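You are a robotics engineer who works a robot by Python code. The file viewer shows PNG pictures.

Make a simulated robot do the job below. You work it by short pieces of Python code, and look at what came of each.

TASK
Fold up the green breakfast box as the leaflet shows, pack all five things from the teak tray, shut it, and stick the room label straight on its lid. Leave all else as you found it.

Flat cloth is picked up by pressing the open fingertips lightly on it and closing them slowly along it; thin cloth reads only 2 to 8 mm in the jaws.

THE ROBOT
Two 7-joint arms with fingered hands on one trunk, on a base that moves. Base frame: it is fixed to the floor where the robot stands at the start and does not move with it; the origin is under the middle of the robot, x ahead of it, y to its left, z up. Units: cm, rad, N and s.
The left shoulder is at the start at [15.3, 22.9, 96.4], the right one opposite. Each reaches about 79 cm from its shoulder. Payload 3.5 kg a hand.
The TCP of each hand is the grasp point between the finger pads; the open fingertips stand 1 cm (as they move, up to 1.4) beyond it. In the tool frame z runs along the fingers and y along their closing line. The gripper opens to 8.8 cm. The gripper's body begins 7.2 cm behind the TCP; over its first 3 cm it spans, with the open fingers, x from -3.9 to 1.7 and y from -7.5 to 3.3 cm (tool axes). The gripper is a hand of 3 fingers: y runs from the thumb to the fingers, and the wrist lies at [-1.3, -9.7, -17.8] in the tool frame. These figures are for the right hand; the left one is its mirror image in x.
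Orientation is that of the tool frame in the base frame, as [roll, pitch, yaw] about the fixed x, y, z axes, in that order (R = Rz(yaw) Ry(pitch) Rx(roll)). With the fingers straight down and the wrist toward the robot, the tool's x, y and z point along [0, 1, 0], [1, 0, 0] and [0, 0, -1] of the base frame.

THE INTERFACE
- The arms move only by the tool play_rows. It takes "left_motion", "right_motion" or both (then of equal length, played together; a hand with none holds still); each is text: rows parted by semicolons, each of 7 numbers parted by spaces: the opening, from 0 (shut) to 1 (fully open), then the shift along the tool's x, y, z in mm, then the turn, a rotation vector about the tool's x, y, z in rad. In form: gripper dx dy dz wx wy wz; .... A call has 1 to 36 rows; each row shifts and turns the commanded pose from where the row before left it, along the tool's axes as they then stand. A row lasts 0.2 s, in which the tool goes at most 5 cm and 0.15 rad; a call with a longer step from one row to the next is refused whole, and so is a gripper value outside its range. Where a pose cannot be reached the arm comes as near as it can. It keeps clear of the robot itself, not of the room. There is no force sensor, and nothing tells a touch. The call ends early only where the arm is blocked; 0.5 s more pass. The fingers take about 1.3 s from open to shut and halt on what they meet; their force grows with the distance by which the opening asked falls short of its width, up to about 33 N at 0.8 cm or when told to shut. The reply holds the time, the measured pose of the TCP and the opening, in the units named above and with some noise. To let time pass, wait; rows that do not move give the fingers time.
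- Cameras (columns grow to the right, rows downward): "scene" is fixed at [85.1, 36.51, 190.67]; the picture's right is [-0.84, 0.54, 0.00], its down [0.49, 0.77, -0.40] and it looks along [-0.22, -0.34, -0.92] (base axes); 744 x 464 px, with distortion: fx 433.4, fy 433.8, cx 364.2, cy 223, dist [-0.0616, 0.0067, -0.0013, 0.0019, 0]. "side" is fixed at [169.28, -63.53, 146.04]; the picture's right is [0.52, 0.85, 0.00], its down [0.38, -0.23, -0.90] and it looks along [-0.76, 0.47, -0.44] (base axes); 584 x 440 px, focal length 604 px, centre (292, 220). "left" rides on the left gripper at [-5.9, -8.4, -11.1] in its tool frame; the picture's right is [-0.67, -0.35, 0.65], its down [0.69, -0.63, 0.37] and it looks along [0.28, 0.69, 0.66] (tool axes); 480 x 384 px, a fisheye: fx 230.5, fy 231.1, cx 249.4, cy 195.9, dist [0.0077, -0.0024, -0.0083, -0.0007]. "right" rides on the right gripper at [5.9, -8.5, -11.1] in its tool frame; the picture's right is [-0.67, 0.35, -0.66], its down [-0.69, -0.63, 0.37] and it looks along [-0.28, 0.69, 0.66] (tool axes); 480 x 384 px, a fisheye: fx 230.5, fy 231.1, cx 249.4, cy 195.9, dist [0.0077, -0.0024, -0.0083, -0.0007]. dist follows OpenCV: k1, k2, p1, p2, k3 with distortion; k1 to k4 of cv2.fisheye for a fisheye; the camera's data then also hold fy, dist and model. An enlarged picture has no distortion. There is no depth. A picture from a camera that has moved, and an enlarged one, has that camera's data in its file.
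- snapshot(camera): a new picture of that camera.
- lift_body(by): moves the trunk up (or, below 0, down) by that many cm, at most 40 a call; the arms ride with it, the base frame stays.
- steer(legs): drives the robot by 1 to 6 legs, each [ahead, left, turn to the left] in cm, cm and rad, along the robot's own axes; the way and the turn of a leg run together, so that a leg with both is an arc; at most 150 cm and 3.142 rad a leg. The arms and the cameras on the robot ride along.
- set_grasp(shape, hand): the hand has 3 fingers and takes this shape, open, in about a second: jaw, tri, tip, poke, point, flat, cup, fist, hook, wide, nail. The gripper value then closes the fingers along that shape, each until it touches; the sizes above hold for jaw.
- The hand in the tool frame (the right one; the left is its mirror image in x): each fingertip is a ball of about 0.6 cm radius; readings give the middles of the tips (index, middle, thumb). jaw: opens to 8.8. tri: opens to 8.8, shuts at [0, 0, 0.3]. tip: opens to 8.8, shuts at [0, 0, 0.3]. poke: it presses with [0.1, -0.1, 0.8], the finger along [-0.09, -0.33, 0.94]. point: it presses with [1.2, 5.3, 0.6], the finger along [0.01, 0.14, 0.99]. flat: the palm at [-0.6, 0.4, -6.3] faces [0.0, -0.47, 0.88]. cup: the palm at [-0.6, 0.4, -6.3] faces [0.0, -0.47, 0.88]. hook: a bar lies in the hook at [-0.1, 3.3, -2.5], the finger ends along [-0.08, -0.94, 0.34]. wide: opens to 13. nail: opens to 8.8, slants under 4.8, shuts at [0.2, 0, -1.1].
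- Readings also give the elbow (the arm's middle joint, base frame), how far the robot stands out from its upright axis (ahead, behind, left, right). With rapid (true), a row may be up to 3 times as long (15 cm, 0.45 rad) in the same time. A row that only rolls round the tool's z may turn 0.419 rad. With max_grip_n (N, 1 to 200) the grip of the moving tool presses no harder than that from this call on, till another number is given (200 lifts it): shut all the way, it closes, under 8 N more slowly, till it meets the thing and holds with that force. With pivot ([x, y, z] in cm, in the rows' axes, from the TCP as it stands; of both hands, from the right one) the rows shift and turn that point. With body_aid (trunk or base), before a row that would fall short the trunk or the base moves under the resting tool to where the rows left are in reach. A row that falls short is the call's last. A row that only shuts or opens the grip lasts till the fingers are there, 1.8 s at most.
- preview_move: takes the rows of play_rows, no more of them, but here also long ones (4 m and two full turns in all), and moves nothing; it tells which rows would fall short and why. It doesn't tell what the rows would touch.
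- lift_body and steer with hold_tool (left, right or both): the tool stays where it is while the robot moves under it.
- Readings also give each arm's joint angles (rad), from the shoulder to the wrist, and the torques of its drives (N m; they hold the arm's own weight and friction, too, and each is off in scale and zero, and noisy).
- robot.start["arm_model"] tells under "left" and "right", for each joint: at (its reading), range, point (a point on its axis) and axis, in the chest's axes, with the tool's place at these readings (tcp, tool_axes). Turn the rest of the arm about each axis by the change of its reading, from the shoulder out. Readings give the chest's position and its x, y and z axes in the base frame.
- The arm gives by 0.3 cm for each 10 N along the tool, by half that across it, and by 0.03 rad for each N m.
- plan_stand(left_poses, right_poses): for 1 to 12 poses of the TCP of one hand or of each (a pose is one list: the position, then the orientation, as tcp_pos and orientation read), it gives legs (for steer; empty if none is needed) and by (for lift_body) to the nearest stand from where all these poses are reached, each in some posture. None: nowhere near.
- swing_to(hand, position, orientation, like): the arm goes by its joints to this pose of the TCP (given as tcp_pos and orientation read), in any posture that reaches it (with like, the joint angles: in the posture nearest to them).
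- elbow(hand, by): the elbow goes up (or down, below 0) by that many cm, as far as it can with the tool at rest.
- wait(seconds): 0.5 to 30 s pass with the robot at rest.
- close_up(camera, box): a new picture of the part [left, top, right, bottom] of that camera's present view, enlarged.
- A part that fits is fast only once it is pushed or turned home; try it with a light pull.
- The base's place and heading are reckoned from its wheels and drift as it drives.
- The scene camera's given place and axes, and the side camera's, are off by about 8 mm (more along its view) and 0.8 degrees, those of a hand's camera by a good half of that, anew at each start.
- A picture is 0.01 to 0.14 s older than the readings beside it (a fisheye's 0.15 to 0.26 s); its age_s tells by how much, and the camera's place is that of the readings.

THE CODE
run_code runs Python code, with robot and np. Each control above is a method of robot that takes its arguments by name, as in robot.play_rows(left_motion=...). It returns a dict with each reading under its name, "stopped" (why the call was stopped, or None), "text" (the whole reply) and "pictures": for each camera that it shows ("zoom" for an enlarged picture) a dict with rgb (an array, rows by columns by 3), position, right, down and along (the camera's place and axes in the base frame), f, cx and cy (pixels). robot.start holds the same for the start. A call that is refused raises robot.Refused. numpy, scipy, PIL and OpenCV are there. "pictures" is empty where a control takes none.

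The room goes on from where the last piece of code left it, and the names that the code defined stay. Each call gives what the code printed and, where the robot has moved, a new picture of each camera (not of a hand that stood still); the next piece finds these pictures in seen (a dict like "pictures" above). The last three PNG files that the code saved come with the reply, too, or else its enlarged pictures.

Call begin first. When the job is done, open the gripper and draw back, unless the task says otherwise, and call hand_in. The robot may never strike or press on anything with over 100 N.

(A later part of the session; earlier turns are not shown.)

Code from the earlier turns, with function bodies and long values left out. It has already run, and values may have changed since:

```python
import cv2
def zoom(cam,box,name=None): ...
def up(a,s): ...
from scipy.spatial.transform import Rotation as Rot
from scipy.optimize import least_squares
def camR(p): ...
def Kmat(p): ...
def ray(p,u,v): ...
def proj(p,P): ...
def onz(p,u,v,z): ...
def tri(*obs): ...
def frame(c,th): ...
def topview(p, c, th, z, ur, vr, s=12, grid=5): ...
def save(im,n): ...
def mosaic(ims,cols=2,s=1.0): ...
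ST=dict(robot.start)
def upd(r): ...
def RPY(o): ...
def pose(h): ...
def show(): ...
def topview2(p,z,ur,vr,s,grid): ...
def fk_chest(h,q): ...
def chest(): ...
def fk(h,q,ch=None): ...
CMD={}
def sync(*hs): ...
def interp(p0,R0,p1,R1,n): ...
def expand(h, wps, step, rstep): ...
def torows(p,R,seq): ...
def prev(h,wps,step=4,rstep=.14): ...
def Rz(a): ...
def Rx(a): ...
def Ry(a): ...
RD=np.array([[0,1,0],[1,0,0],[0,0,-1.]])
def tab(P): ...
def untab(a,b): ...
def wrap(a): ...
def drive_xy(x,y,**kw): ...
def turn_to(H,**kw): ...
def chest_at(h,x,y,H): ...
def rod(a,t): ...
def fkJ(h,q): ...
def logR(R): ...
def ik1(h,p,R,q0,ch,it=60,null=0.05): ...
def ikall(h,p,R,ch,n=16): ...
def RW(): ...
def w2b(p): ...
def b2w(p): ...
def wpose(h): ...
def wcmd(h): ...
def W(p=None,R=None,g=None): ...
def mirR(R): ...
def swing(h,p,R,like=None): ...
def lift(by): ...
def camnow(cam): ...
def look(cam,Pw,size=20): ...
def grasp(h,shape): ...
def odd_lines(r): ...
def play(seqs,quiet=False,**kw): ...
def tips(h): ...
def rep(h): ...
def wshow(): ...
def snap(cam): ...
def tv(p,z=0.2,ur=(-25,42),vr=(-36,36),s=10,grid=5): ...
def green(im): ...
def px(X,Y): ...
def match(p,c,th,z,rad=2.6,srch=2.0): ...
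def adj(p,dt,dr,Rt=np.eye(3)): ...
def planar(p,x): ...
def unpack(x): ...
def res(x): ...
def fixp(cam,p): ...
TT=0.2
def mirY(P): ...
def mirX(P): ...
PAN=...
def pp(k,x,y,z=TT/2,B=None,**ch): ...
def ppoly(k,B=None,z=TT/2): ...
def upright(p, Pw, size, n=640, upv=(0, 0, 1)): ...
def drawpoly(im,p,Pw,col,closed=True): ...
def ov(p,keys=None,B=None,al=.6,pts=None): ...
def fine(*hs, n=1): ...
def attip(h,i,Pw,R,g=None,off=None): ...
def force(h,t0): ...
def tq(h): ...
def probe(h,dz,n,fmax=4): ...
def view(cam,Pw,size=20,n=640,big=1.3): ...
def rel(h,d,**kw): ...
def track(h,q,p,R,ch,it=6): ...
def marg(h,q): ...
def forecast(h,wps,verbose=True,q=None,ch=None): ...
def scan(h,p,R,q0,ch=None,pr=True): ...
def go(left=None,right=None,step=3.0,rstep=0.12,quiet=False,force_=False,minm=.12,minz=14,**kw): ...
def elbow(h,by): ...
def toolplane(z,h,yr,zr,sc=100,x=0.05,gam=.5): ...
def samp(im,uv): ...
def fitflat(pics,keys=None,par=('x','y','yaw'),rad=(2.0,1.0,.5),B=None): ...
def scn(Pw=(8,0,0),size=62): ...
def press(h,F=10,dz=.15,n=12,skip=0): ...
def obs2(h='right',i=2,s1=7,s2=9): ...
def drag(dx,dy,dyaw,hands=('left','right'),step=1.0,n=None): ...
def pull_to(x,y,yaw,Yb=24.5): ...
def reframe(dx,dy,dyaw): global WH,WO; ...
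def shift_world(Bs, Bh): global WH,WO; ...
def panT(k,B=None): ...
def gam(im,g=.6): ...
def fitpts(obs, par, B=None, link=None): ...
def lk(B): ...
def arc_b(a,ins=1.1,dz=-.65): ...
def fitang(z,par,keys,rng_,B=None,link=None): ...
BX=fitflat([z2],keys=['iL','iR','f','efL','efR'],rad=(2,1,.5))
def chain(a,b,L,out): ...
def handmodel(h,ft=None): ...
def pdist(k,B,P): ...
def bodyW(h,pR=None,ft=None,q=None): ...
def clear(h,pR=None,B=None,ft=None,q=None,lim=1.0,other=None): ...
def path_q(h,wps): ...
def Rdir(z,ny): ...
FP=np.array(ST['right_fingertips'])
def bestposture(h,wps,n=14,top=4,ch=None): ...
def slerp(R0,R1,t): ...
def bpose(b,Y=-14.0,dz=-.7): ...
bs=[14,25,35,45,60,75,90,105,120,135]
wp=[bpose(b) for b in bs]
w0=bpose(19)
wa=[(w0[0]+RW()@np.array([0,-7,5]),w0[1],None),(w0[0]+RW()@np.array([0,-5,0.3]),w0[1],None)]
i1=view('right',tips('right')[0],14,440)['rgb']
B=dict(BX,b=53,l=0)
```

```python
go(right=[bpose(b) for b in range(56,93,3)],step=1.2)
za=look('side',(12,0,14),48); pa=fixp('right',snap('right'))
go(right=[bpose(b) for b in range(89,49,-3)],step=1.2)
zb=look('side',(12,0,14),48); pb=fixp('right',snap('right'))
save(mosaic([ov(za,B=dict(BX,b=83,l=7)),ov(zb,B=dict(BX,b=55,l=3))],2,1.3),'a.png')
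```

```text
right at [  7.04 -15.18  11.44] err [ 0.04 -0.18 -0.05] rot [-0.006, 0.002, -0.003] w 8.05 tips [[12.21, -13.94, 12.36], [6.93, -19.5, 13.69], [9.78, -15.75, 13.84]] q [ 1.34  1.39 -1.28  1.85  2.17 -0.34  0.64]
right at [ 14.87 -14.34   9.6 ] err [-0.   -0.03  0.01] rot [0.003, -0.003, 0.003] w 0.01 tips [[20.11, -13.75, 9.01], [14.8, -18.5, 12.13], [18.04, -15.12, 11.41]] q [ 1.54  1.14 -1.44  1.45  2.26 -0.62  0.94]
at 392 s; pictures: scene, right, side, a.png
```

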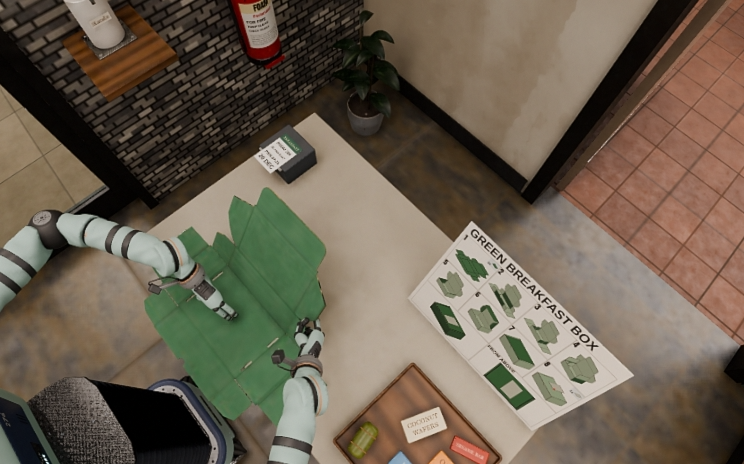

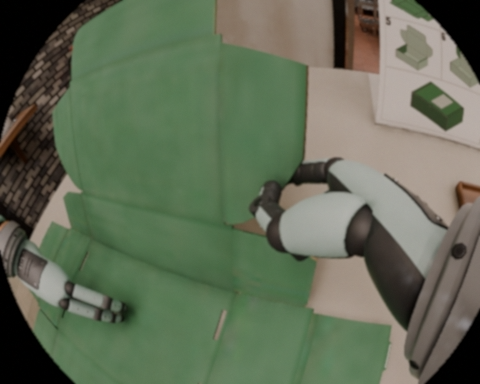

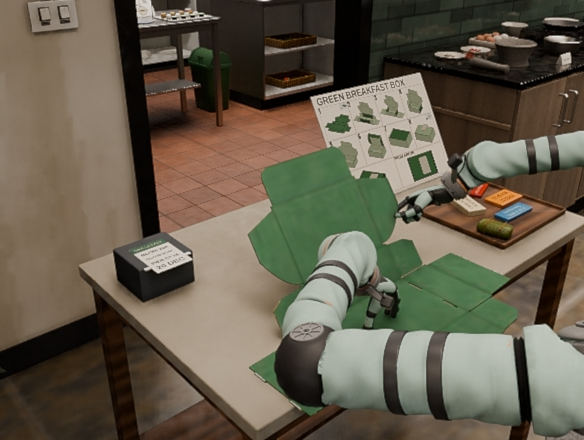

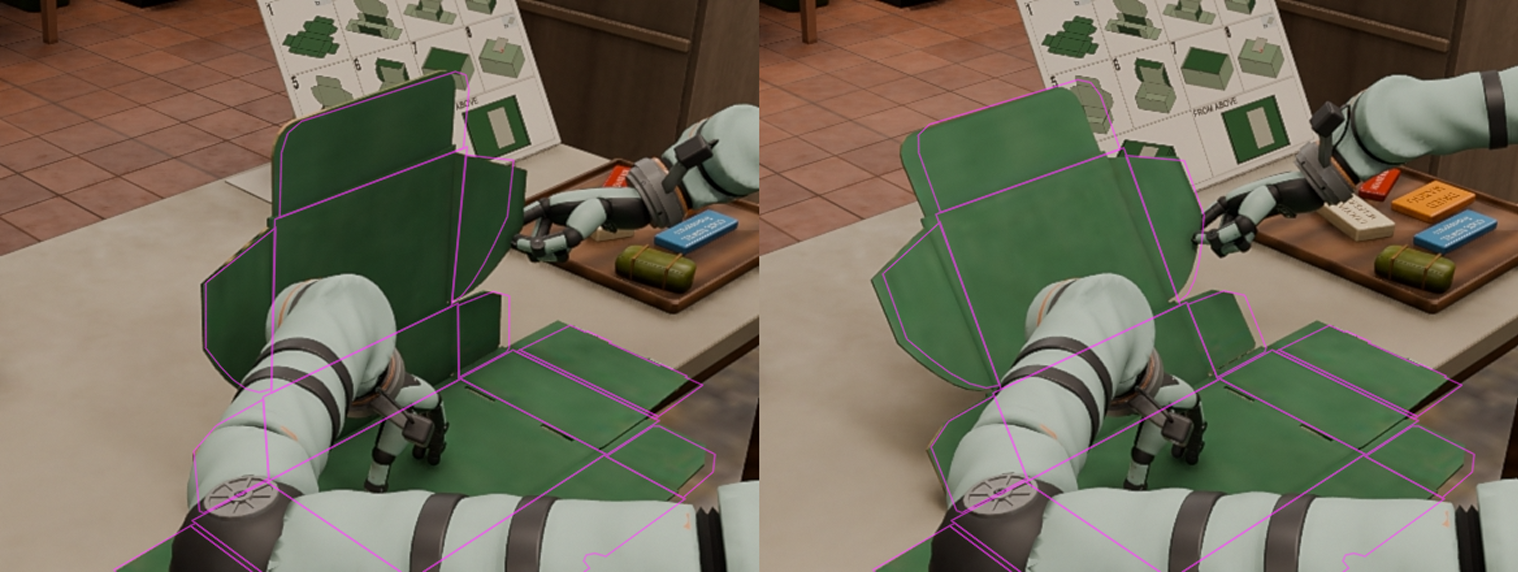

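```python
def green2(im):
    f=im.astype(np.float32); return np.clip(np.minimum(f[...,1]-f[...,0],f[...,1]-f[...,2])/(f.sum(-1)/3+12),-.1,.6)
def raycast(B,o,D,keys=None):
    # nearest panel hit along rays (work frame); returns distance per panel
    out={}
    for k in keys or PAN:
        R,t=panT(k,B); oo=(o-t)@R; dd=D@R; s=(TT/2-oo[2])/np.where(abs(dd[:,2])<1e-6,1e-6,dd[:,2]); Q=oo[:2]+s[:,None]*dd[:,:2]
        poly=np.array(PAN[k][3]); ins=np.zeros(len(D),bool)
        for a,b in zip(poly,np.roll(poly,-1,0)):
            if a[1]!=b[1]: ins^=((a[1]>Q[:,1])!=(b[1]>Q[:,1]))&(Q[:,0]<(b[0]-a[0])*(Q[:,1]-a[1])/(b[1]-a[1])+a[0])
        out[k]=np.where(ins&(s>0),s,np.inf)
    return out
def fit3(pics,par,B=None,rad=(2.0,1.0,.5,.3),sig=None,link=None,keys=None,pr=True):
    B=dict(B or BX); B0=dict(B); par=list(par); keys=keys or [k for k in PAN if k[0]!='p']
    G=[cv2.GaussianBlur(green2(p['rgb']),(0,0),.8) for p in pics]
    BR=[p['rgb'].astype(np.float32) for p in pics]
    def mk(x):
        Bq=dict(B,**dict(zip(par,map(float,x))))
        if link: link(Bq)
        return Bq
    for rd in rad:
        ob=[]
        for p,g,rgb in zip(pics,G,BR):
            o=b2w(p['position'])
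            for k in keys:
                R,t=panT(k,B); poly=np.array(PAN[k][3]); Q=[];Dd=[]
                for a,b in zip(poly,np.roll(poly,-1,0)):
                    L=np.linalg.norm(b-a)
                    if L<1.4: continue
                    for f in (np.arange(int(L/1.2))+.5)/int(L/1.2): Q.append(np.r_[a+(b-a)*f,TT/2]); Dd.append(np.r_[(b-a)/L,0])
                if not Q: continue
                Q=np.array(Q);Dd=np.array(Dd); P=Q@R.T+t; Dw=Dd@R.T; V=P-o; dist=np.linalg.norm(V,axis=1); V/=dist[:,None]
                N=np.cross(Dw,V); nn=np.linalg.norm(N,axis=1); N/=nn[:,None]+1e-9
                cen=R@np.r_[poly.mean(0),0]+t; N*=np.sign(((P-cen)*N).sum(1))[:,None]
                def hit(off):
                    d=P+off*N-o; d/=np.linalg.norm(d,axis=1)[:,None]; return np.min(list(raycast(B,o,d).values()),0)
                okk=(nn>.25)&np.isinf(hit(.15))&np.isinf(hit(.5))&np.isfinite(hit(-.3))&np.isfinite(hit(-.6))&(((w2b(P)-p['position'])@camR(p)[2])>2)
                ss=np.linspace(-rd-.25,rd+.25,41)
                for i in np.where(okk)[0]:
                    uv=proj(p,w2b(P[i]+ss[:,None]*N[i]))
                    if uv.min()<1 or uv[:,0].max()>g.shape[1]-2 or uv[:,1].max()>g.shape[0]-2: continue
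                    v=samp(g,uv[None])[0]; tr=np.where((v[:-1]>=.17)&(v[1:]<.17))[0]
                    if len(tr)!=1: continue
                    j=tr[0]
                    if j<2 or j>37 or v[max(0,j-6):j-1].mean()<.22: continue
                    c=samp(rgb,uv[None,min(j+4,40):min(j+8,41)])[0].mean(0)
                    if c[1]>c[0]+2 or c.sum()<120: continue     # robot or dark
                    f=(v[j]-.17)/(v[j]-v[j+1]); oo,r_=ray(p,*(uv[j]+(uv[j+1]-uv[j])*f)); ob.append((k,Q[i],Dd[i],o,r_@RW(),N[i]))
        if not ob: print('no edges'); return B
        ks=np.array([x[0] for x in ob]); Q,Dd,O,Rr,N0=[np.array([x[i] for x in ob]) for i in range(1,6)]
        def rs(x):
            Bq=mk(x); P=np.zeros_like(Q); D=np.zeros_like(Q)
            for k in set(ks): R,t=panT(k,Bq); m=ks==k; P[m]=Q[m]@R.T+t; D[m]=Dd[m]@R.T
            n=np.cross(D,Rr); n/=np.linalg.norm(n,axis=1)[:,None]; n*=np.sign((n*N0).sum(1))[:,None]
            return np.r_[((P-O)*n).sum(1),[(xx-B0[k])*(.02 if k in('x','y','z') else .003) for k,xx in zip(par,x)]]
        so=least_squares(rs,[B[k] for k in par],loss='cauchy',f_scale=max(.08,rd/4)); B=mk(so.x)
    sd=.1*np.sqrt(np.diag(np.linalg.pinv(so.jac.T@so.jac)))
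    if pr: print(' '.join('%s=%.1f(%.1f)'%(k,B[k],s_) if k not in 'xy' else '%s=%.2f'%(k,B[k]) for k,s_ in zip(par,sd)),'| n',len(ob),'med %.3f'%np.median(np.abs(so.fun[:len(ob)])))
    return B
def cams(Pw=(9,0,8),size=58,hands=('left','right')):
    return [look('scene',Pw,size),look('side',Pw,size*.85)]+[fixp(h,snap(h)) for h in hands]
def sheet(P,B=None,keys=None,s=1.0): return mosaic([ov(p,keys,B) if p['rgb'].shape[0]>400 else up(ov(p,keys,B),1.2) for p in P],2,s)
rel('right',[1,-5,1],step=1.5); upd(robot.wait(seconds=1))
PC=cams(); BX=fit3(PC,['x','y','yaw','b','l','t','dL','dR','ebL','ebR','f'],dict(BX,b=56,l=3,dR=8)); save(sheet(PC),'a.png')
print('at the top:'); Bt=fit3([za,pa],['x','y','yaw','b','l','t','dR'],dict(BX,b=83,l=7,dR=15))
```

```text
x=4.39 y=0.40 yaw=1.2(0.1) b=43.7(0.7) l=2.4(1.1) t=-0.2(1.2) dL=1.4(0.9) dR=14.5(0.8) ebL=3.2(1.2) ebR=0.2(0.7) f=0.9(0.8) | n 202 med 0.054
at the top:
x=4.49 y=0.44 yaw=1.3(0.1) b=85.9(0.8) l=1.9(1.2) t=4.5(1.1) dR=27.7(0.9) | n 100 med 0.033
at 394 s; pictures: scene, right, side, a.png
```

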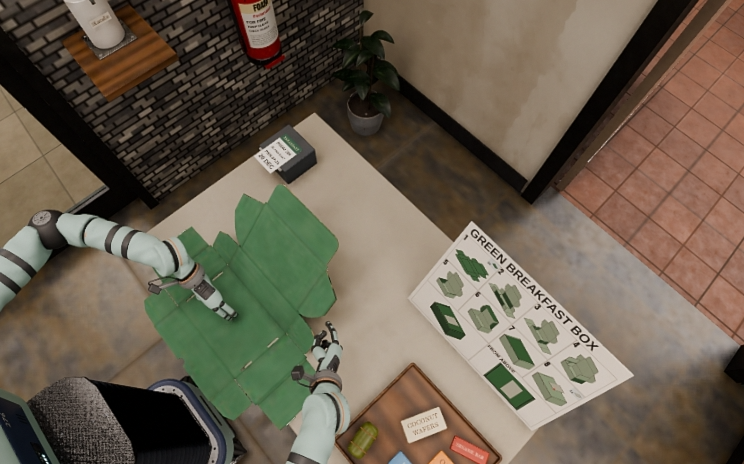

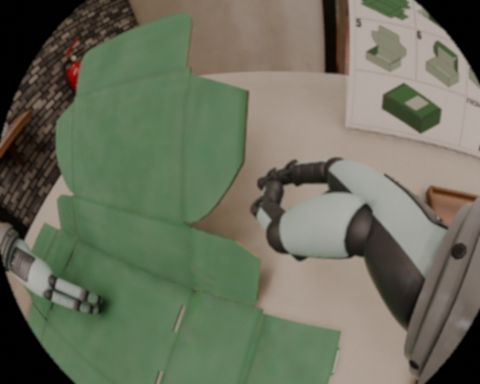

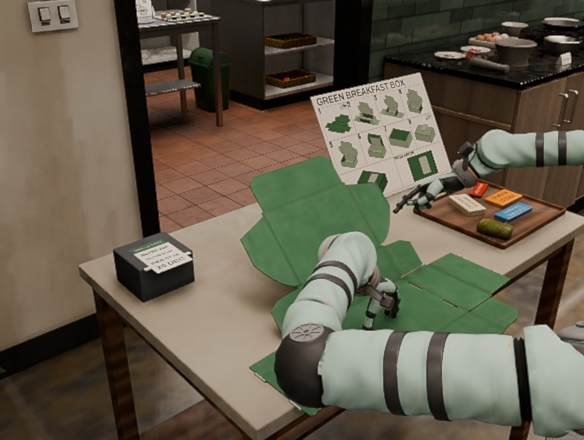

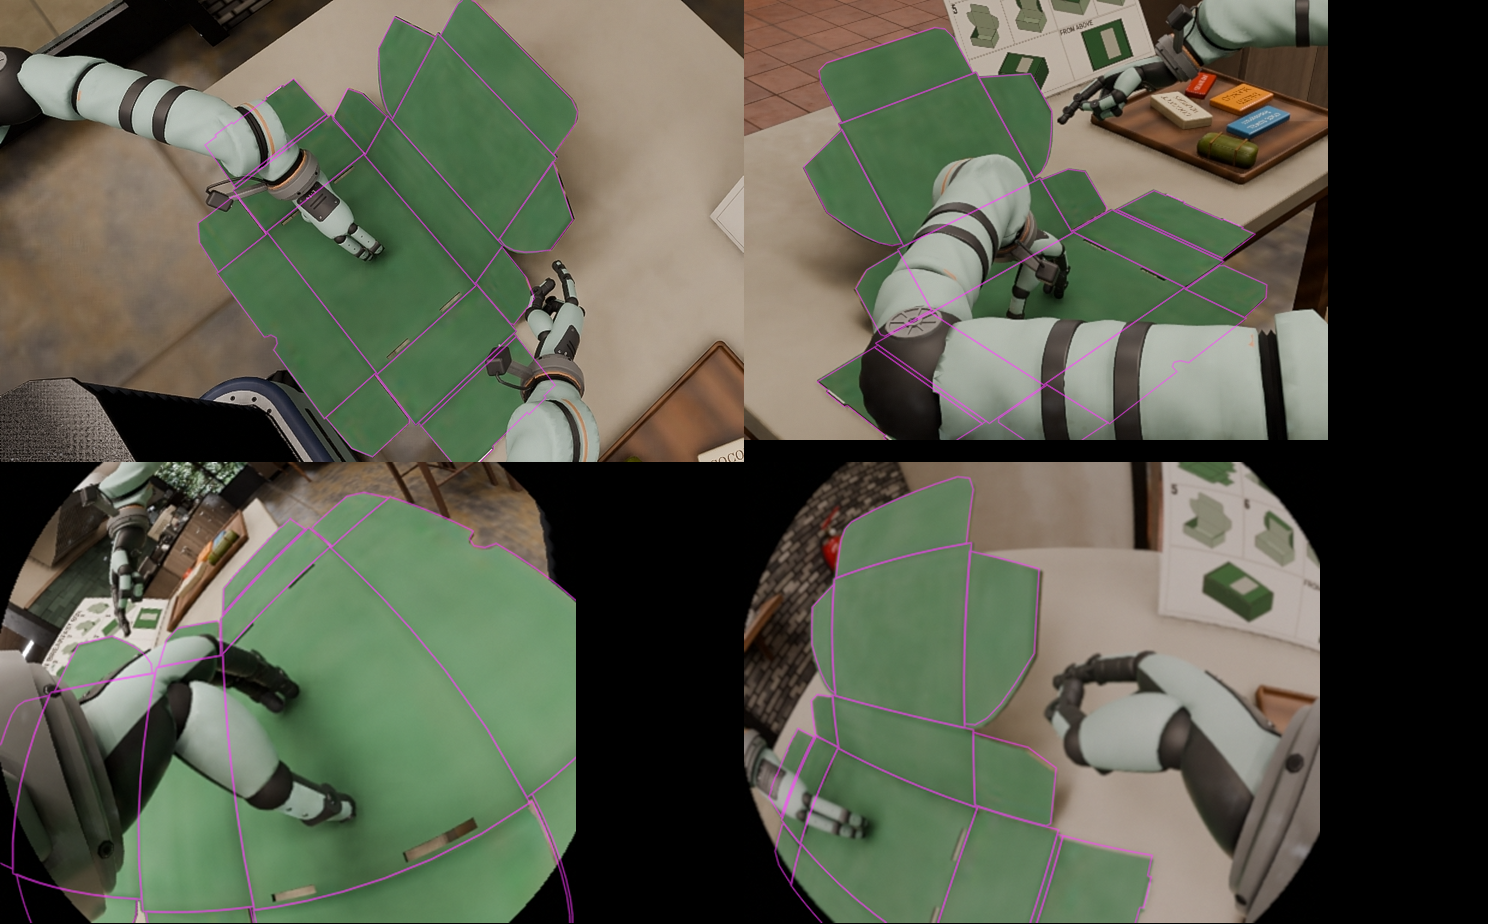

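```python
def bpose(b,Y=-14.0,dz=-.7):
    R1=Rdir(Rz(12)@Rx(-38)@np.array([0,1.,0]),Ry(np.interp(b,[25,100],[25,0]))@np.array([1.,0,0]))
    R2=Ry(np.interp(b,[25,90,135],(40,0,-22)))@Rz(8)@Rdir([0,np.cos(np.radians(36)),-np.sin(np.radians(36))],[1,0,0])
    R=Rz(BX['yaw'])@slerp(R1,R2,np.clip((b-60)/40,0,1))
    return attip('right',0,pp('dR',20.0,Y,dz,b=b,l=0,dR=0),R,off=FP[0])
def woff(w,d): return (w[0]+RW()@np.array(d,float),w[1],w[2])
w0=bpose(42); go(right=[woff(w0,[0,-5,0])],quiet=True); fine('right'); go(right=[w0]+[bpose(b) for b in range(44,93,3)],step=1.5,quiet=True)
PA=['x','y','yaw','b','l','t','dL','dR']
Bt=fit3(cams(hands=['right']),PA,dict(BX,b=86,l=2,dR=27))
upd(robot.wait(seconds=20)); Bt=fit3(cams(hands=['right']),PA,Bt)
go(right=[bpose(b) for b in range(89,71,-3)]+[woff(bpose(72),[1,-6,0])],step=1.5,quiet=True)
PC=cams(hands=['right']); BX=fit3(PC,PA,dict(BX,b=56,l=3,dR=15),rad=(4,3,2,1,.5,.3)); save(sheet(PC[:2]),'a.png')
upd(robot.wait(seconds=10)); BX=fit3(cams(hands=['right']),PA)
```

```text
x=4.40 y=0.42 yaw=1.4(0.1) b=82.9(0.4) l=3.8(0.6) t=-0.6(0.8) dL=0.7(0.7) dR=23.4(0.7) | n 195 med 0.048
x=4.40 y=0.42 yaw=1.3(0.1) b=84.9(0.4) l=3.3(0.6) t=3.4(1.0) dL=1.5(0.7) dR=19.4(1.0) | n 178 med 0.055
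x=4.38 y=0.39 yaw=1.3(0.1) b=57.0(0.5) l=3.5(0.8) t=-1.1(1.0) dL=1.1(0.7) dR=13.3(0.7) | n 202 med 0.054
x=4.38 y=0.40 yaw=1.3(0.1) b=57.3(0.6) l=3.1(0.9) t=-1.0(0.9) dL=1.0(0.7) dR=13.7(0.7) | n 209 med 0.048
at 433 s; pictures: scene, right, side, a.png
```

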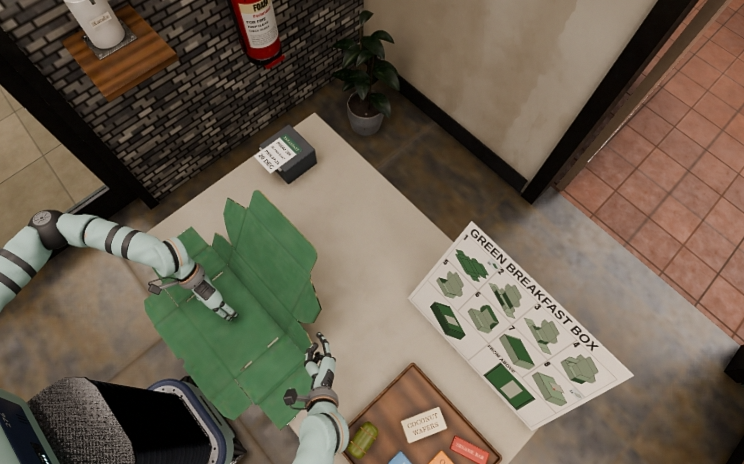

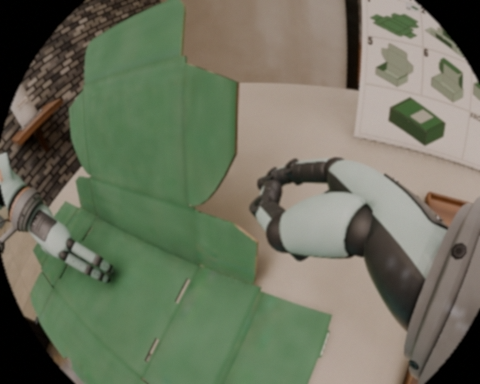

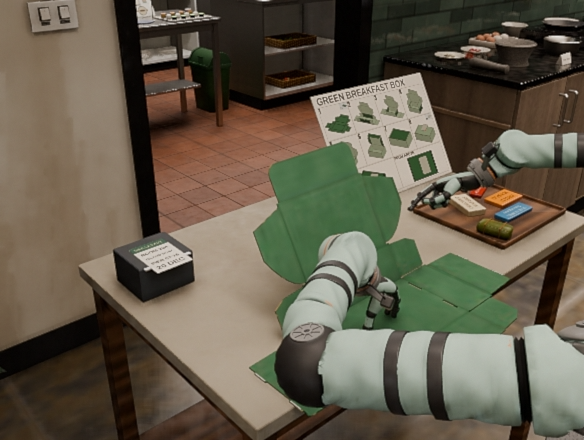

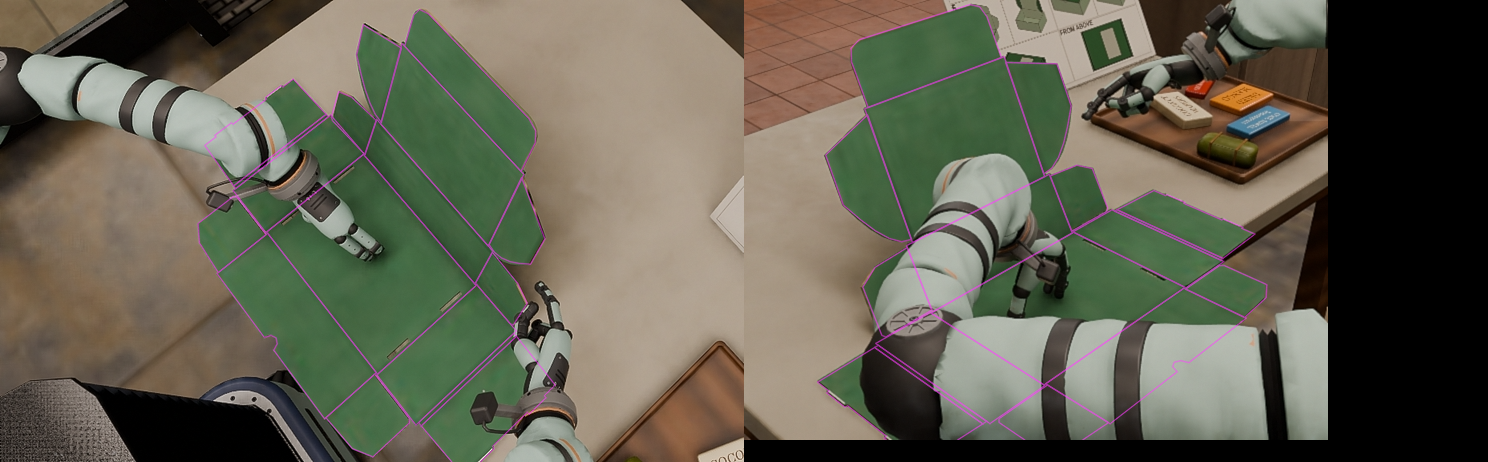

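```python
rel('left',[0,0,4]); sync('left'); go(left=W(g=0),quiet=True); print(ST['left_fingertips'])
RLow=Rz(-50)@Ry(-30)@RD
wL=[attip('left',2,pp('base',-1.0,3)+[0,0,4],RLow),attip('left',2,pp('base',-1.0,3)+[0,0,1.3],RLow)]; forecast('left',wL)
go(left=wL,minz=8,quiet=True); fine_=None
t={'left':(CMD['left'][0].copy(),CMD['left'][1].copy(),None)}; sync('left'); go(**t,quiet=True,minz=8)
def rel(h,d,**kw):
    p,R=wcmd(h); kw.setdefault('minz',8); return go(**{h:W(p+np.array(d,float))},quiet=True,**kw)
press('left',11,.15); wshow()
for b in(115,122,128): print(b,clear('left',None,dict(BX,b=b,l=4),None,np.array(ST['left_joint angles']),1.5))
w0=bpose(56); go(right=[woff(w0,[0,-5,0])],quiet=True); fine('right'); go(right=[w0]+[bpose(b) for b in range(58,107,3)],step=1.5)
PC=cams(hands=['right']); Bt=fit3(PC,PA,dict(BX,b=100,l=3,dR=22)); save(sheet(PC[:2],Bt),'a.png')
```

```text
[[-0.55, 0.19, 0.44], [0.93, 0.26, 0.33], [-0.05, -0.45, 0.34]]
left {'margin': 0.5, 'joint': 4.0, 'row': 6.0, 'n': 8.0, 'elbowZ': 11.3, 'err': 0.17, 'sv': 6.6} end q [ 0.87  0.84 -0.86  1.97  0.75 -0.63  0.63] elbow [-21.49  41.88  11.34]
LOW ELBOW left 10.8
LOW ELBOW left 11.0
LOW ELBOW left 11.0
LOW ELBOW left 10.7
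LOW ELBOW left 10.7
LOW ELBOW left 10.6
LOW ELBOW left 10.2
LOW ELBOW left 10.2
LOW ELBOW left 10.2
LOW ELBOW left 10.7
LOW ELBOW left 10.6
LOW ELBOW left 10.6
left press [-1.1   2.47 11.4 ] cmd z 0.42 tips z [0.66 0.66 0.8 ]
left at [3.45 3.31 0.97] err [-0.04  0.07  0.55] rot [-0.008, 0.001, -0.004] w 0.03 tips [[3.01, 2.88, 0.66], [4.22, 3.79, 0.66], [3.54, 3.4, 0.8]] q [ 0.83  0.82 -0.84  1.96  0.75 -0.61  0.58]
   elbow [-22.3   41.85  10.57]
right at [ 12.74 -20.62  11.64] err [-0.06 -0.16 -0.  ] rot [-0.007, -0.004, -0.006] w 8.05 tips [[17.99, -19.53, 11.45], [12.91, -24.85, 14.05], [15.92, -21.2, 13.61]] q [ 1.37  1.28 -1.21  1.45  2.49 -0.78  0.61]
   elbow [-20.04 -46.46  27.95]
115 {'idx-base': 1.5, 'idxtip-base': -0.1, 'midtip-base': -0.1, 'thb-base': 0.8, 'thbtip-base': -0.0, 'idxtip-table': 0.1, 'midtip-table': 0.1, 'thb-table': 1.0, 'thbtip-table': 0.2}
122 {'idx-base': 1.5, 'idxtip-base': -0.1, 'midtip-base': -0.1, 'thb-base': 0.8, 'thbtip-base': -0.0, 'idxtip-table': 0.1, 'midtip-table': 0.1, 'thb-table': 1.0, 'thbtip-table': 0.2}
128 {'idx-base': 1.5, 'idxtip-base': -0.1, 'midtip-base': -0.1, 'thb-base': 0.8, 'thbtip-base': -0.0, 'mid-l': 0.6, 'palm-l': 0.3, 'wrist-dL': 1.2, 'idxtip-table': 0.1, 'midtip-table': 0.1, 'thb-table': 1.0, 'thbtip-table': 0.2}
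right at [  5.24 -14.77  10.43] err [ 0.2   0.13 -0.02] rot [0.003, -0.0, -0.017] w 0.0 tips [[10.34, -13.39, 12.14], [4.9, -19.13, 12.56], [7.5, -15.19, 13.32]] q [ 1.22  1.41 -1.24  1.95  2.12 -0.14  0.44]
x=4.46 y=0.45 yaw=1.9(0.1) b=92.4(0.6) l=2.2(1.0) t=2.7(1.3) dL=1.4(0.9) dR=38.0(0.7) | n 221 med 0.034
at 451 s; pictures: scene, right, left, side, a.png
```

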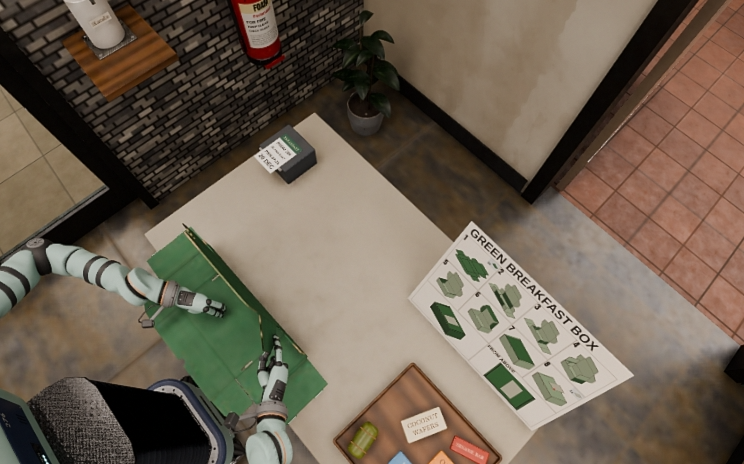

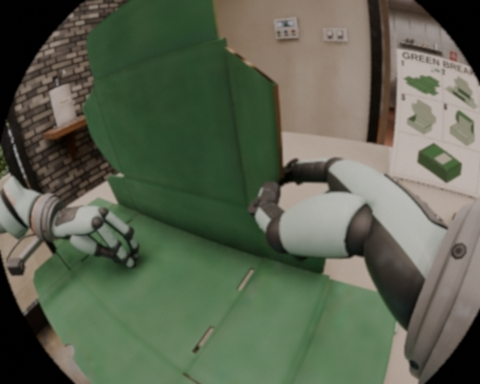

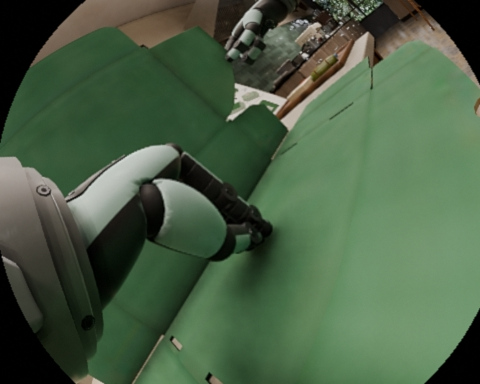

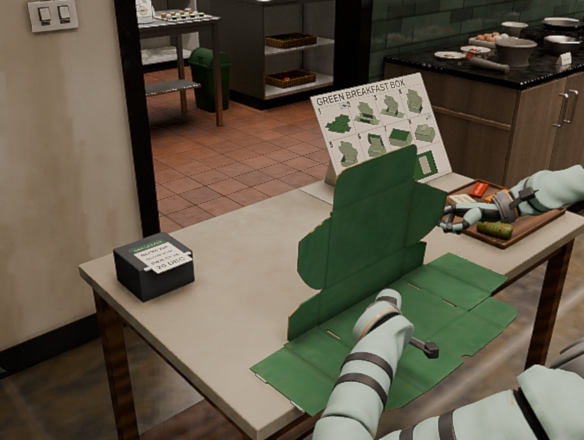

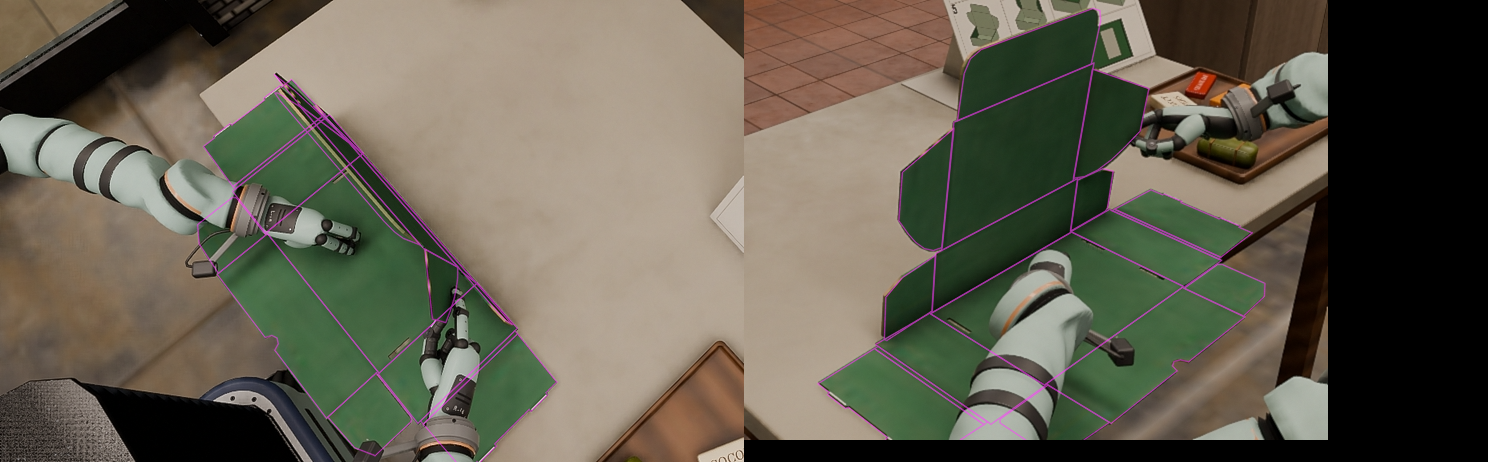

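```python
BX=Bt
def bpose2(b,Y=-9.3,s=19.0,yw=36,p=30):
    R=Rz(BX['yaw'])@Ry(np.interp(b,[60,92,130],[15,0,-12]))@Rz(yw)@Rdir([0,np.cos(np.radians(p)),-np.sin(np.radians(p))],[1,0,0])
    return attip('right',0,pp('l',s,Y,-.65,b=b,l=3),R,off=FP[0])
wp=[bpose2(93,-11.7,20,25,33),bpose2(93)]+[bpose2(b) for b in(100,110,120,126)]
forecast('right',wp); oth=bodyW('left',None,None,np.array(ST['left_joint angles']))
for b,w_,q in zip([93,93,100,110,120,126],wp,path_q('right',wp)): print(b,q,clear('right',w_,dict(BX,b=b,l=3,dR=30),FP,q,.8,oth))
```

```text
right {'margin': 0.1, 'joint': 5.0, 'row': 4.0, 'n': 9.0, 'elbowZ': 17.8, 'err': 0.0, 'sv': 6.8} end q [ 0.97  1.05 -0.78  1.55  2.61 -1.03  0.03] elbow [-21.37 -45.09  17.77]
93 [ 1.13  1.09 -0.87  1.44  2.59 -0.99  0.29] {'idxtip-l': 0.2, 'idxtip-dR': 0.2, 'mid-dR': 0.8, 'thb-dR': -1.0, 'thbtip-dR': 0.2}
93 [ 1.2   0.91 -0.87  1.16  2.77 -1.31  0.21] {'idxtip-l': 0.1, 'thbtip-l': 0.4, 'mid-dR': 0.5, 'thb-dR': -1.0, 'thbtip-dR': -0.3}
100 [ 1.16  0.95 -0.85  1.27  2.73 -1.25  0.18] {'idxtip-l': 0.1, 'thbtip-l': 0.4, 'mid-dR': 0.5, 'thb-dR': -0.8, 'thbtip-dR': -0.2}
110 [ 1.09  1.   -0.82  1.39  2.69 -1.15  0.13] {'idxtip-l': 0.0, 'thbtip-l': 0.4, 'mid-dR': 0.5, 'thb-dR': -0.6, 'thbtip-dR': -0.0}
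120 [ 1.02  1.04 -0.79  1.5   2.64 -1.07  0.07] {'idxtip-l': 0.1, 'thbtip-l': 0.5, 'mid-dR': 0.5, 'thb-dR': -0.2, 'thbtip-dR': 0.2}
126 [ 0.97  1.05 -0.78  1.55  2.61 -1.03  0.03] {'idxtip-l': 0.0, 'thbtip-l': 0.5, 'mid-dR': 0.6, 'thb-dR': -0.0, 'thbtip-dR': 0.3}
at 451 s; pictures: none, as the robot has not moved
```

```python
go(right=[bpose(b) for b in range(103,79,-3)]+[woff(bpose(80),[1,-7,0])],step=1.5,quiet=True); sync('right'); grasp('right','poke'); sync('right')
PC=cams(hands=['right']); BX=fit3(PC,PA,dict(BX,b=63,l=3,dR=22),rad=(3,2,1,.5,.3)); FK=np.array(ST['right_fingertips'])
def bpose3(b,Y=-9.6,yw=30,p=30,al=(18,0,-10),dz=-.62):
    R=Rz(BX['yaw'])@Ry(np.interp(b,[60,92,130],al))@Rz(yw)@Rdir([0,np.cos(np.radians(p)),-np.sin(np.radians(p))],[1,0,0])
    return attip('right',0,pp('b',14.7,Y,dz,b=b),R,off=FK[0])
bs=[55,65,80,95,110,125]
for kw in(dict(),dict(yw=22,p=38),dict(yw=35,p=22)):
    wp=[bpose3(b,**kw) for b in bs]; print(kw); forecast('right',wp); rs_=bestposture('right',wp,8,2)
    for b,w_ in zip(bs[1:],wp[1:]): print('   ',b,clear('right',w_,dict(BX,b=b),FK,None,.8))
```

```text
right poke [[0.14, 0.74, 0.4], [-0.83, -0.27, -3.57], [0.89, 0.1, -3.23]] 0.0
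x=4.59 y=0.50 yaw=2.6(0.1) b=58.0(0.7) l=0.9(1.1) t=-0.2(1.0) dL=0.9(0.8) dR=22.8(0.7) | n 222 med 0.055
{}
right {'margin': -0.92, 'joint': 4.0, 'row': 11.0, 'n': 12.0, 'elbowZ': 20.5, 'err': 3.32, 'sv': 1.7} end q [ 1.65 -0.01 -1.12 -0.88  3.51 -2.24 -0.13] elbow [-12.56 -10.86  22.29]
    65 {'idxtip-b': 0.0, 'idxtip-l': 0.5, 'thb-dR': -0.3}
    80 {'idxtip-b': 0.0, 'idxtip-l': 0.5, 'thb-dR': -0.4}
    95 {'idxtip-b': 0.0, 'idxtip-l': 0.5, 'thb-dR': -0.6}
    110 {'idxtip-b': 0.0, 'idxtip-l': 0.5, 'thb-dR': -0.4}
    125 {'idxtip-b': 0.0, 'idxtip-l': 0.5, 'thb-dR': 0.2}
{'yw': 22, 'p': 38}
right {'margin': 0.06, 'joint': 5.0, 'row': 4.0, 'n': 12.0, 'elbowZ': 20.4, 'err': 0.0, 'sv': 2.3} end q [ 1.17  1.04 -1.05  1.51  2.41 -0.62  0.08] elbow [-18.32 -43.17  20.4 ]
  start [ 1.64  0.56 -1.94  0.44 -0.29  1.37  2.52] end [ 1.55  1.1  -1.66  1.52 -0.1   0.45  2.29] margin 0.40 elbowZ 24 sv 2.2
  start [ 1.58  0.57 -1.64  0.44 -0.6   1.38  2.58] end [ 1.4   1.1  -1.43  1.52 -0.49  0.47  2.58] margin 0.33 elbowZ 23 sv 2.1
    65 {'idxtip-b': 0.0, 'idxtip-l': 0.5, 'thbtip-l': 0.4, 'midtip-ebR': 0.7, 'thb-dR': -1.0, 'thbtip-dR': 0.2}
    80 {'idxtip-b': 0.0, 'idxtip-l': 0.5, 'thbtip-l': 0.6, 'midtip-ebR': 0.8, 'thb-dR': -1.0, 'thbtip-dR': 0.5}
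    95 {'idxtip-b': 0.0, 'idxtip-l': 0.5, 'thb-dR': -0.8, 'cam-dR': 0.5}
    110 {'idxtip-b': 0.0, 'idxtip-l': 0.5, 'thb-dR': -1.4, 'cam-dR': -0.9}
    125 {'idxtip-b': 0.0, 'idxtip-l': 0.5, 'thb-dR': -0.7}
{'yw': 35, 'p': 22}
right {'margin': -1.22, 'joint': 5.0, 'row': 12.0, 'n': 13.0, 'elbowZ': 15.9, 'err': 5.97, 'sv': 0.1} end q [ 1.45  0.06 -1.57 -0.66  4.08 -2.37  0.2 ] elbow [-13.37 -14.61  15.86]
    65 {'idxtip-b': 0.0, 'idxtip-l': 0.5, 'thb-ebR': 0.5, 'thb-dR': 0.4}
    80 {'idxtip-b': 0.0, 'idxtip-l': 0.5, 'thb-ebR': 0.6, 'thb-dR': 0.3}
    95 {'idxtip-b': 0.0, 'idxtip-l': 0.5, 'thb-ebR': 0.6, 'thb-dR': 0.3}
    110 {'idxtip-b': 0.0, 'idxtip-l': 0.5, 'thb-ebR': 0.7, 'thb-dR': 0.5}
    125 {'idxtip-b': 0.0, 'idxtip-l': 0.5}
at 455 s; pictures: scene, right, side, 609_zoom.png, 610_zoom.png
```

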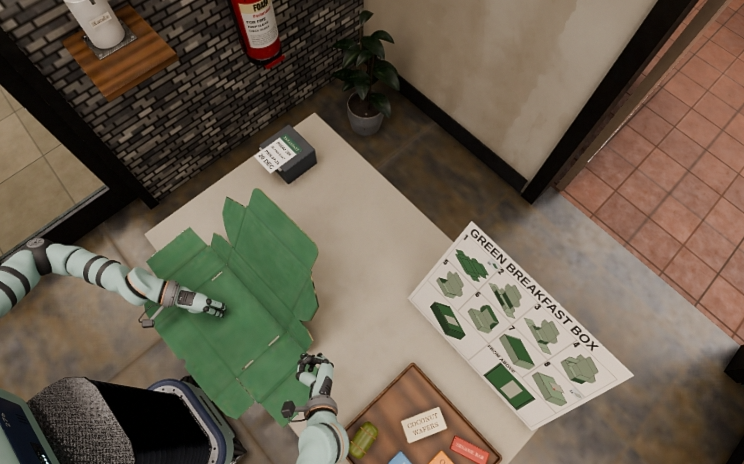

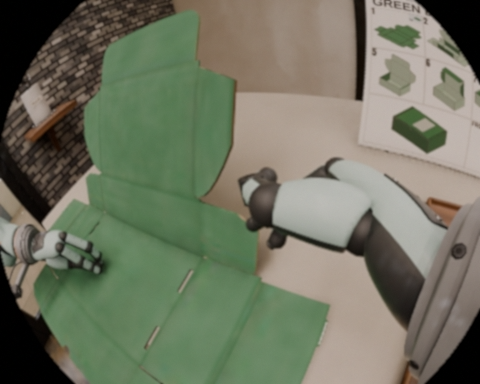

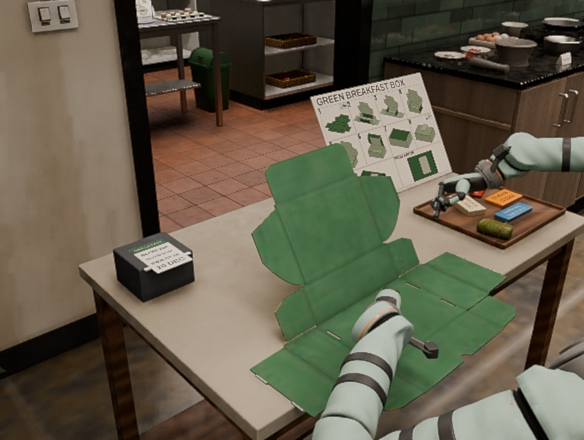

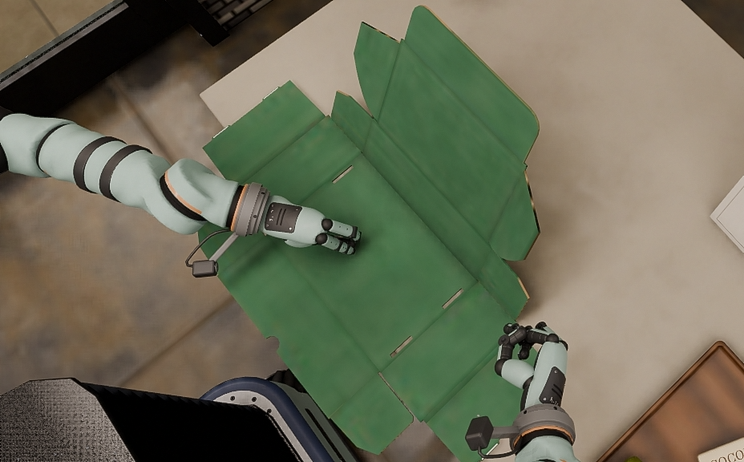

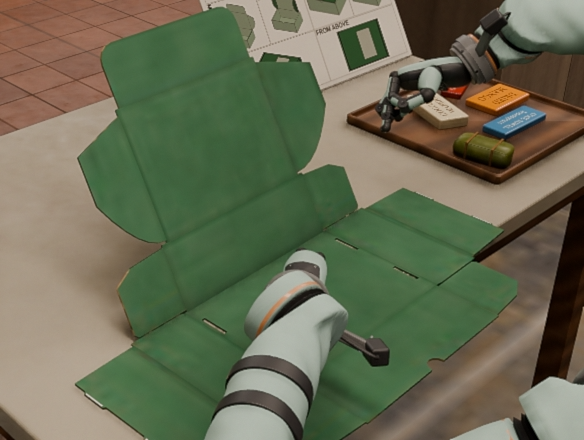

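```python
def dummy(): save(np.zeros((8,8,3),np.uint8),'a.png')
def go(left=None,right=None,step=3.0,rstep=0.12,quiet=False,force_=False,minm=.12,minz=9,**kw):
    seqs={}
    for h,w in(('left',left),('right',right)):
        if w is not None:
            w=w if isinstance(w,list) else [w]
            f=forecast(h,w,False); m0=marg(h,np.array(ST[h+'_joint angles']))[0]; z0=b2w(ST[h+'_elbow'])[2]
            if not force_ and (f['margin']<min(minm,m0-.02) or f['elbowZ']<min(minz,z0-.7) or f['err']>.3):
                forecast(h,w); raise RuntimeError('forecast bad for '+h)
            seqs[h]=expand(h,w,step,rstep)
    r=play(seqs,quiet,**kw)
    for h in seqs:
        e=b2w(ST[h+'_elbow'])
        if e[2]<13 and e[0]>-12: print('LOW ELBOW',h,e)
    return r
def register(par=('x','y','yaw')):
    global BX
    P=cams(); Bs=fit3(P[:2],par); Bh=fit3(P[2:],par,Bs); shift_world(Bs,Bh); BX=Bs
rel('left',[0,0,4]); sync('left'); go(right=W(wcmd('right')[0]+[-2,-3,3]),quiet=True)
r=upd(robot.steer(legs=[[7,0,0]],hold_tool='both')); print(r['stopped'],odd_lines(r)); sync(); wshow(); print(b2w([*ST['robot x, y, heading'][:2],0]))
register()
for kw in(dict(yw=35,p=22),dict(yw=38,p=28)):
    wp=[bpose3(b,**kw) for b in bs]; print(kw); forecast('right',wp); rs_=bestposture('right',wp,8,3)
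    for b,w_ in zip(bs[1:],wp[1:]): print('   ',b,clear('right',w_,dict(BX,b=b),FK,None,.8))
dummy()
```

```text
None []
left at [3.43 3.19 4.45] err [0. 0. 0.] rot [0.0, 0.0, 0.0] w 0.03 tips [[2.75, 3.45, 4.13], [4.25, 3.7, 4.21], [3.91, 2.88, 5.27]] q [ 0.71  0.85 -0.76  2.27  0.69 -0.87  0.78]
   elbow [-18.27  43.18   9.31]
right at [  9.26 -24.37  14.79] err [0. 0. 0.] rot [0.0, 0.0, 0.0] w 0.0 tips [[9.24, -24.06, 14.72], [9.72, -28.0, 16.54], [9.75, -26.75, 17.16]] q [ 1.1   1.65 -1.    1.87  2.62 -0.68  0.46]
   elbow [-22.94 -51.66  31.36]
[-42.72  -0.18 -80.15]
x=4.57 y=0.51 yaw=2.5(0.1) | n 198 med 0.055
x=4.47 y=0.64 yaw=2.4(2.8) | n 7 med 0.016
shift [ 0.12 -0.12  0.  ] -0.1529289729057548
{'yw': 35, 'p': 22}
right {'margin': -0.21, 'joint': 5.0, 'row': 6.0, 'n': 14.0, 'elbowZ': 16.4, 'err': 0.0, 'sv': 4.6} end q [ 1.    0.99 -0.89  1.49  2.78 -1.   -0.05] elbow [-13.2  -43.71  16.45]
  start [ 1.58  0.68 -1.98  0.71 -0.07  1.53  2.29] end [ 1.57  1.09 -1.82  1.5   0.09  0.9   1.92] margin 0.59 elbowZ 24 sv 4.5
  start [ 1.48  0.7  -1.68  0.71 -0.35  1.5   2.41] end [ 1.36  1.1  -1.5   1.5  -0.22  0.87  2.16] margin 0.59 elbowZ 22 sv 4.4
  start [ 1.59  0.67 -2.03  0.71 -2.26 -1.54  0.03] end [ 1.68  1.06 -2.01  1.49 -2.37 -0.96 -0.86] margin 0.49 elbowZ 24 sv 4.3
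    65 {'idxtip-b': 0.0, 'idxtip-l': 0.5, 'thb-ebR': 0.5, 'thb-dR': 0.4}
    80 {'idxtip-b': 0.0, 'idxtip-l': 0.5, 'thb-ebR': 0.6, 'thb-dR': 0.3}
    95 {'idxtip-b': 0.0, 'idxtip-l': 0.5, 'thb-ebR': 0.6, 'thb-dR': 0.3}
    110 {'idxtip-b': 0.0, 'idxtip-l': 0.5, 'thb-ebR': 0.7, 'thb-dR': 0.5}
    125 {'idxtip-b': 0.0, 'idxtip-l': 0.5}
{'yw': 38, 'p': 28}
right {'margin': -0.19, 'joint': 5.0, 'row': 6.0, 'n': 14.0, 'elbowZ': 17.9, 'err': 0.0, 'sv': 3.9} end q [ 1.05  1.01 -0.93  1.51  2.7  -1.   -0.03] elbow [-12.51 -43.76  17.87]
  start [ 1.63  0.1   2.12  0.62  0.26 -2.45  0.42] end [ 1.93 -0.17  2.36  1.51  0.49 -2.9  -0.02] margin -0.04 elbowZ 21 sv 4.2
  start [ 1.2   0.3   0.2   0.62  2.07 -2.16  0.75] end [ 0.77  0.19  0.25  1.49  2.05 -2.14  0.72] margin 0.58 elbowZ 3 sv 4.3
  start [ 1.2   0.44 -0.27  0.62  2.41 -1.93  0.62] end [ 0.76  0.53 -0.15  1.49  2.18 -1.63  0.49] margin 0.45 elbowZ 6 sv 4.4
    65 {'idxtip-b': 0.0, 'idxtip-l': 0.5, 'thb-dR': 0.1}
    80 {'idxtip-b': 0.0, 'idxtip-l': 0.5, 'thb-dR': 0.0}
    95 {'idxtip-b': 0.0, 'idxtip-l': 0.5, 'thb-dR': 0.2}
    110 {'idxtip-b': 0.0, 'idxtip-l': 0.5, 'thb-dR': 0.5}
    125 {'idxtip-b': 0.0, 'idxtip-l': 0.5}
at 460 s; pictures: scene, right, left, side, a.png
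```

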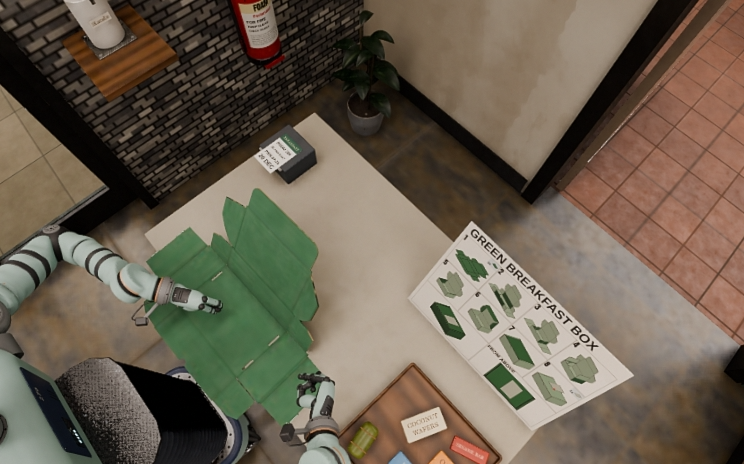

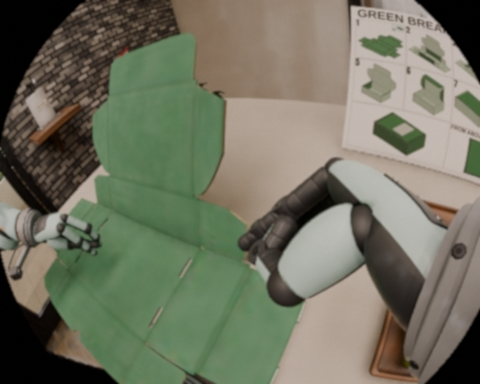

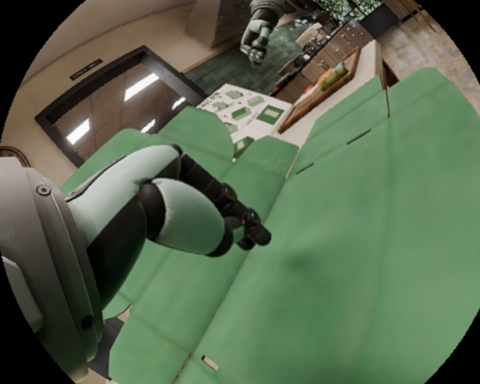

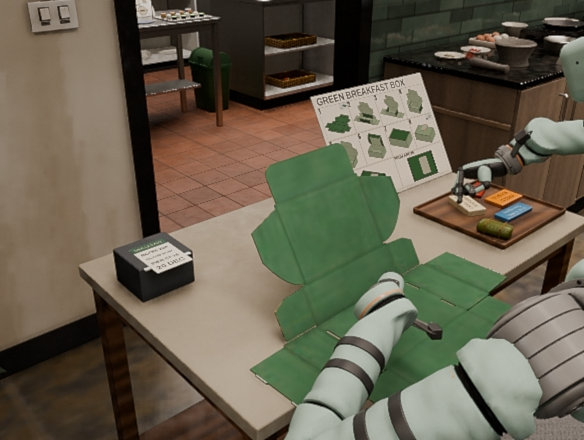

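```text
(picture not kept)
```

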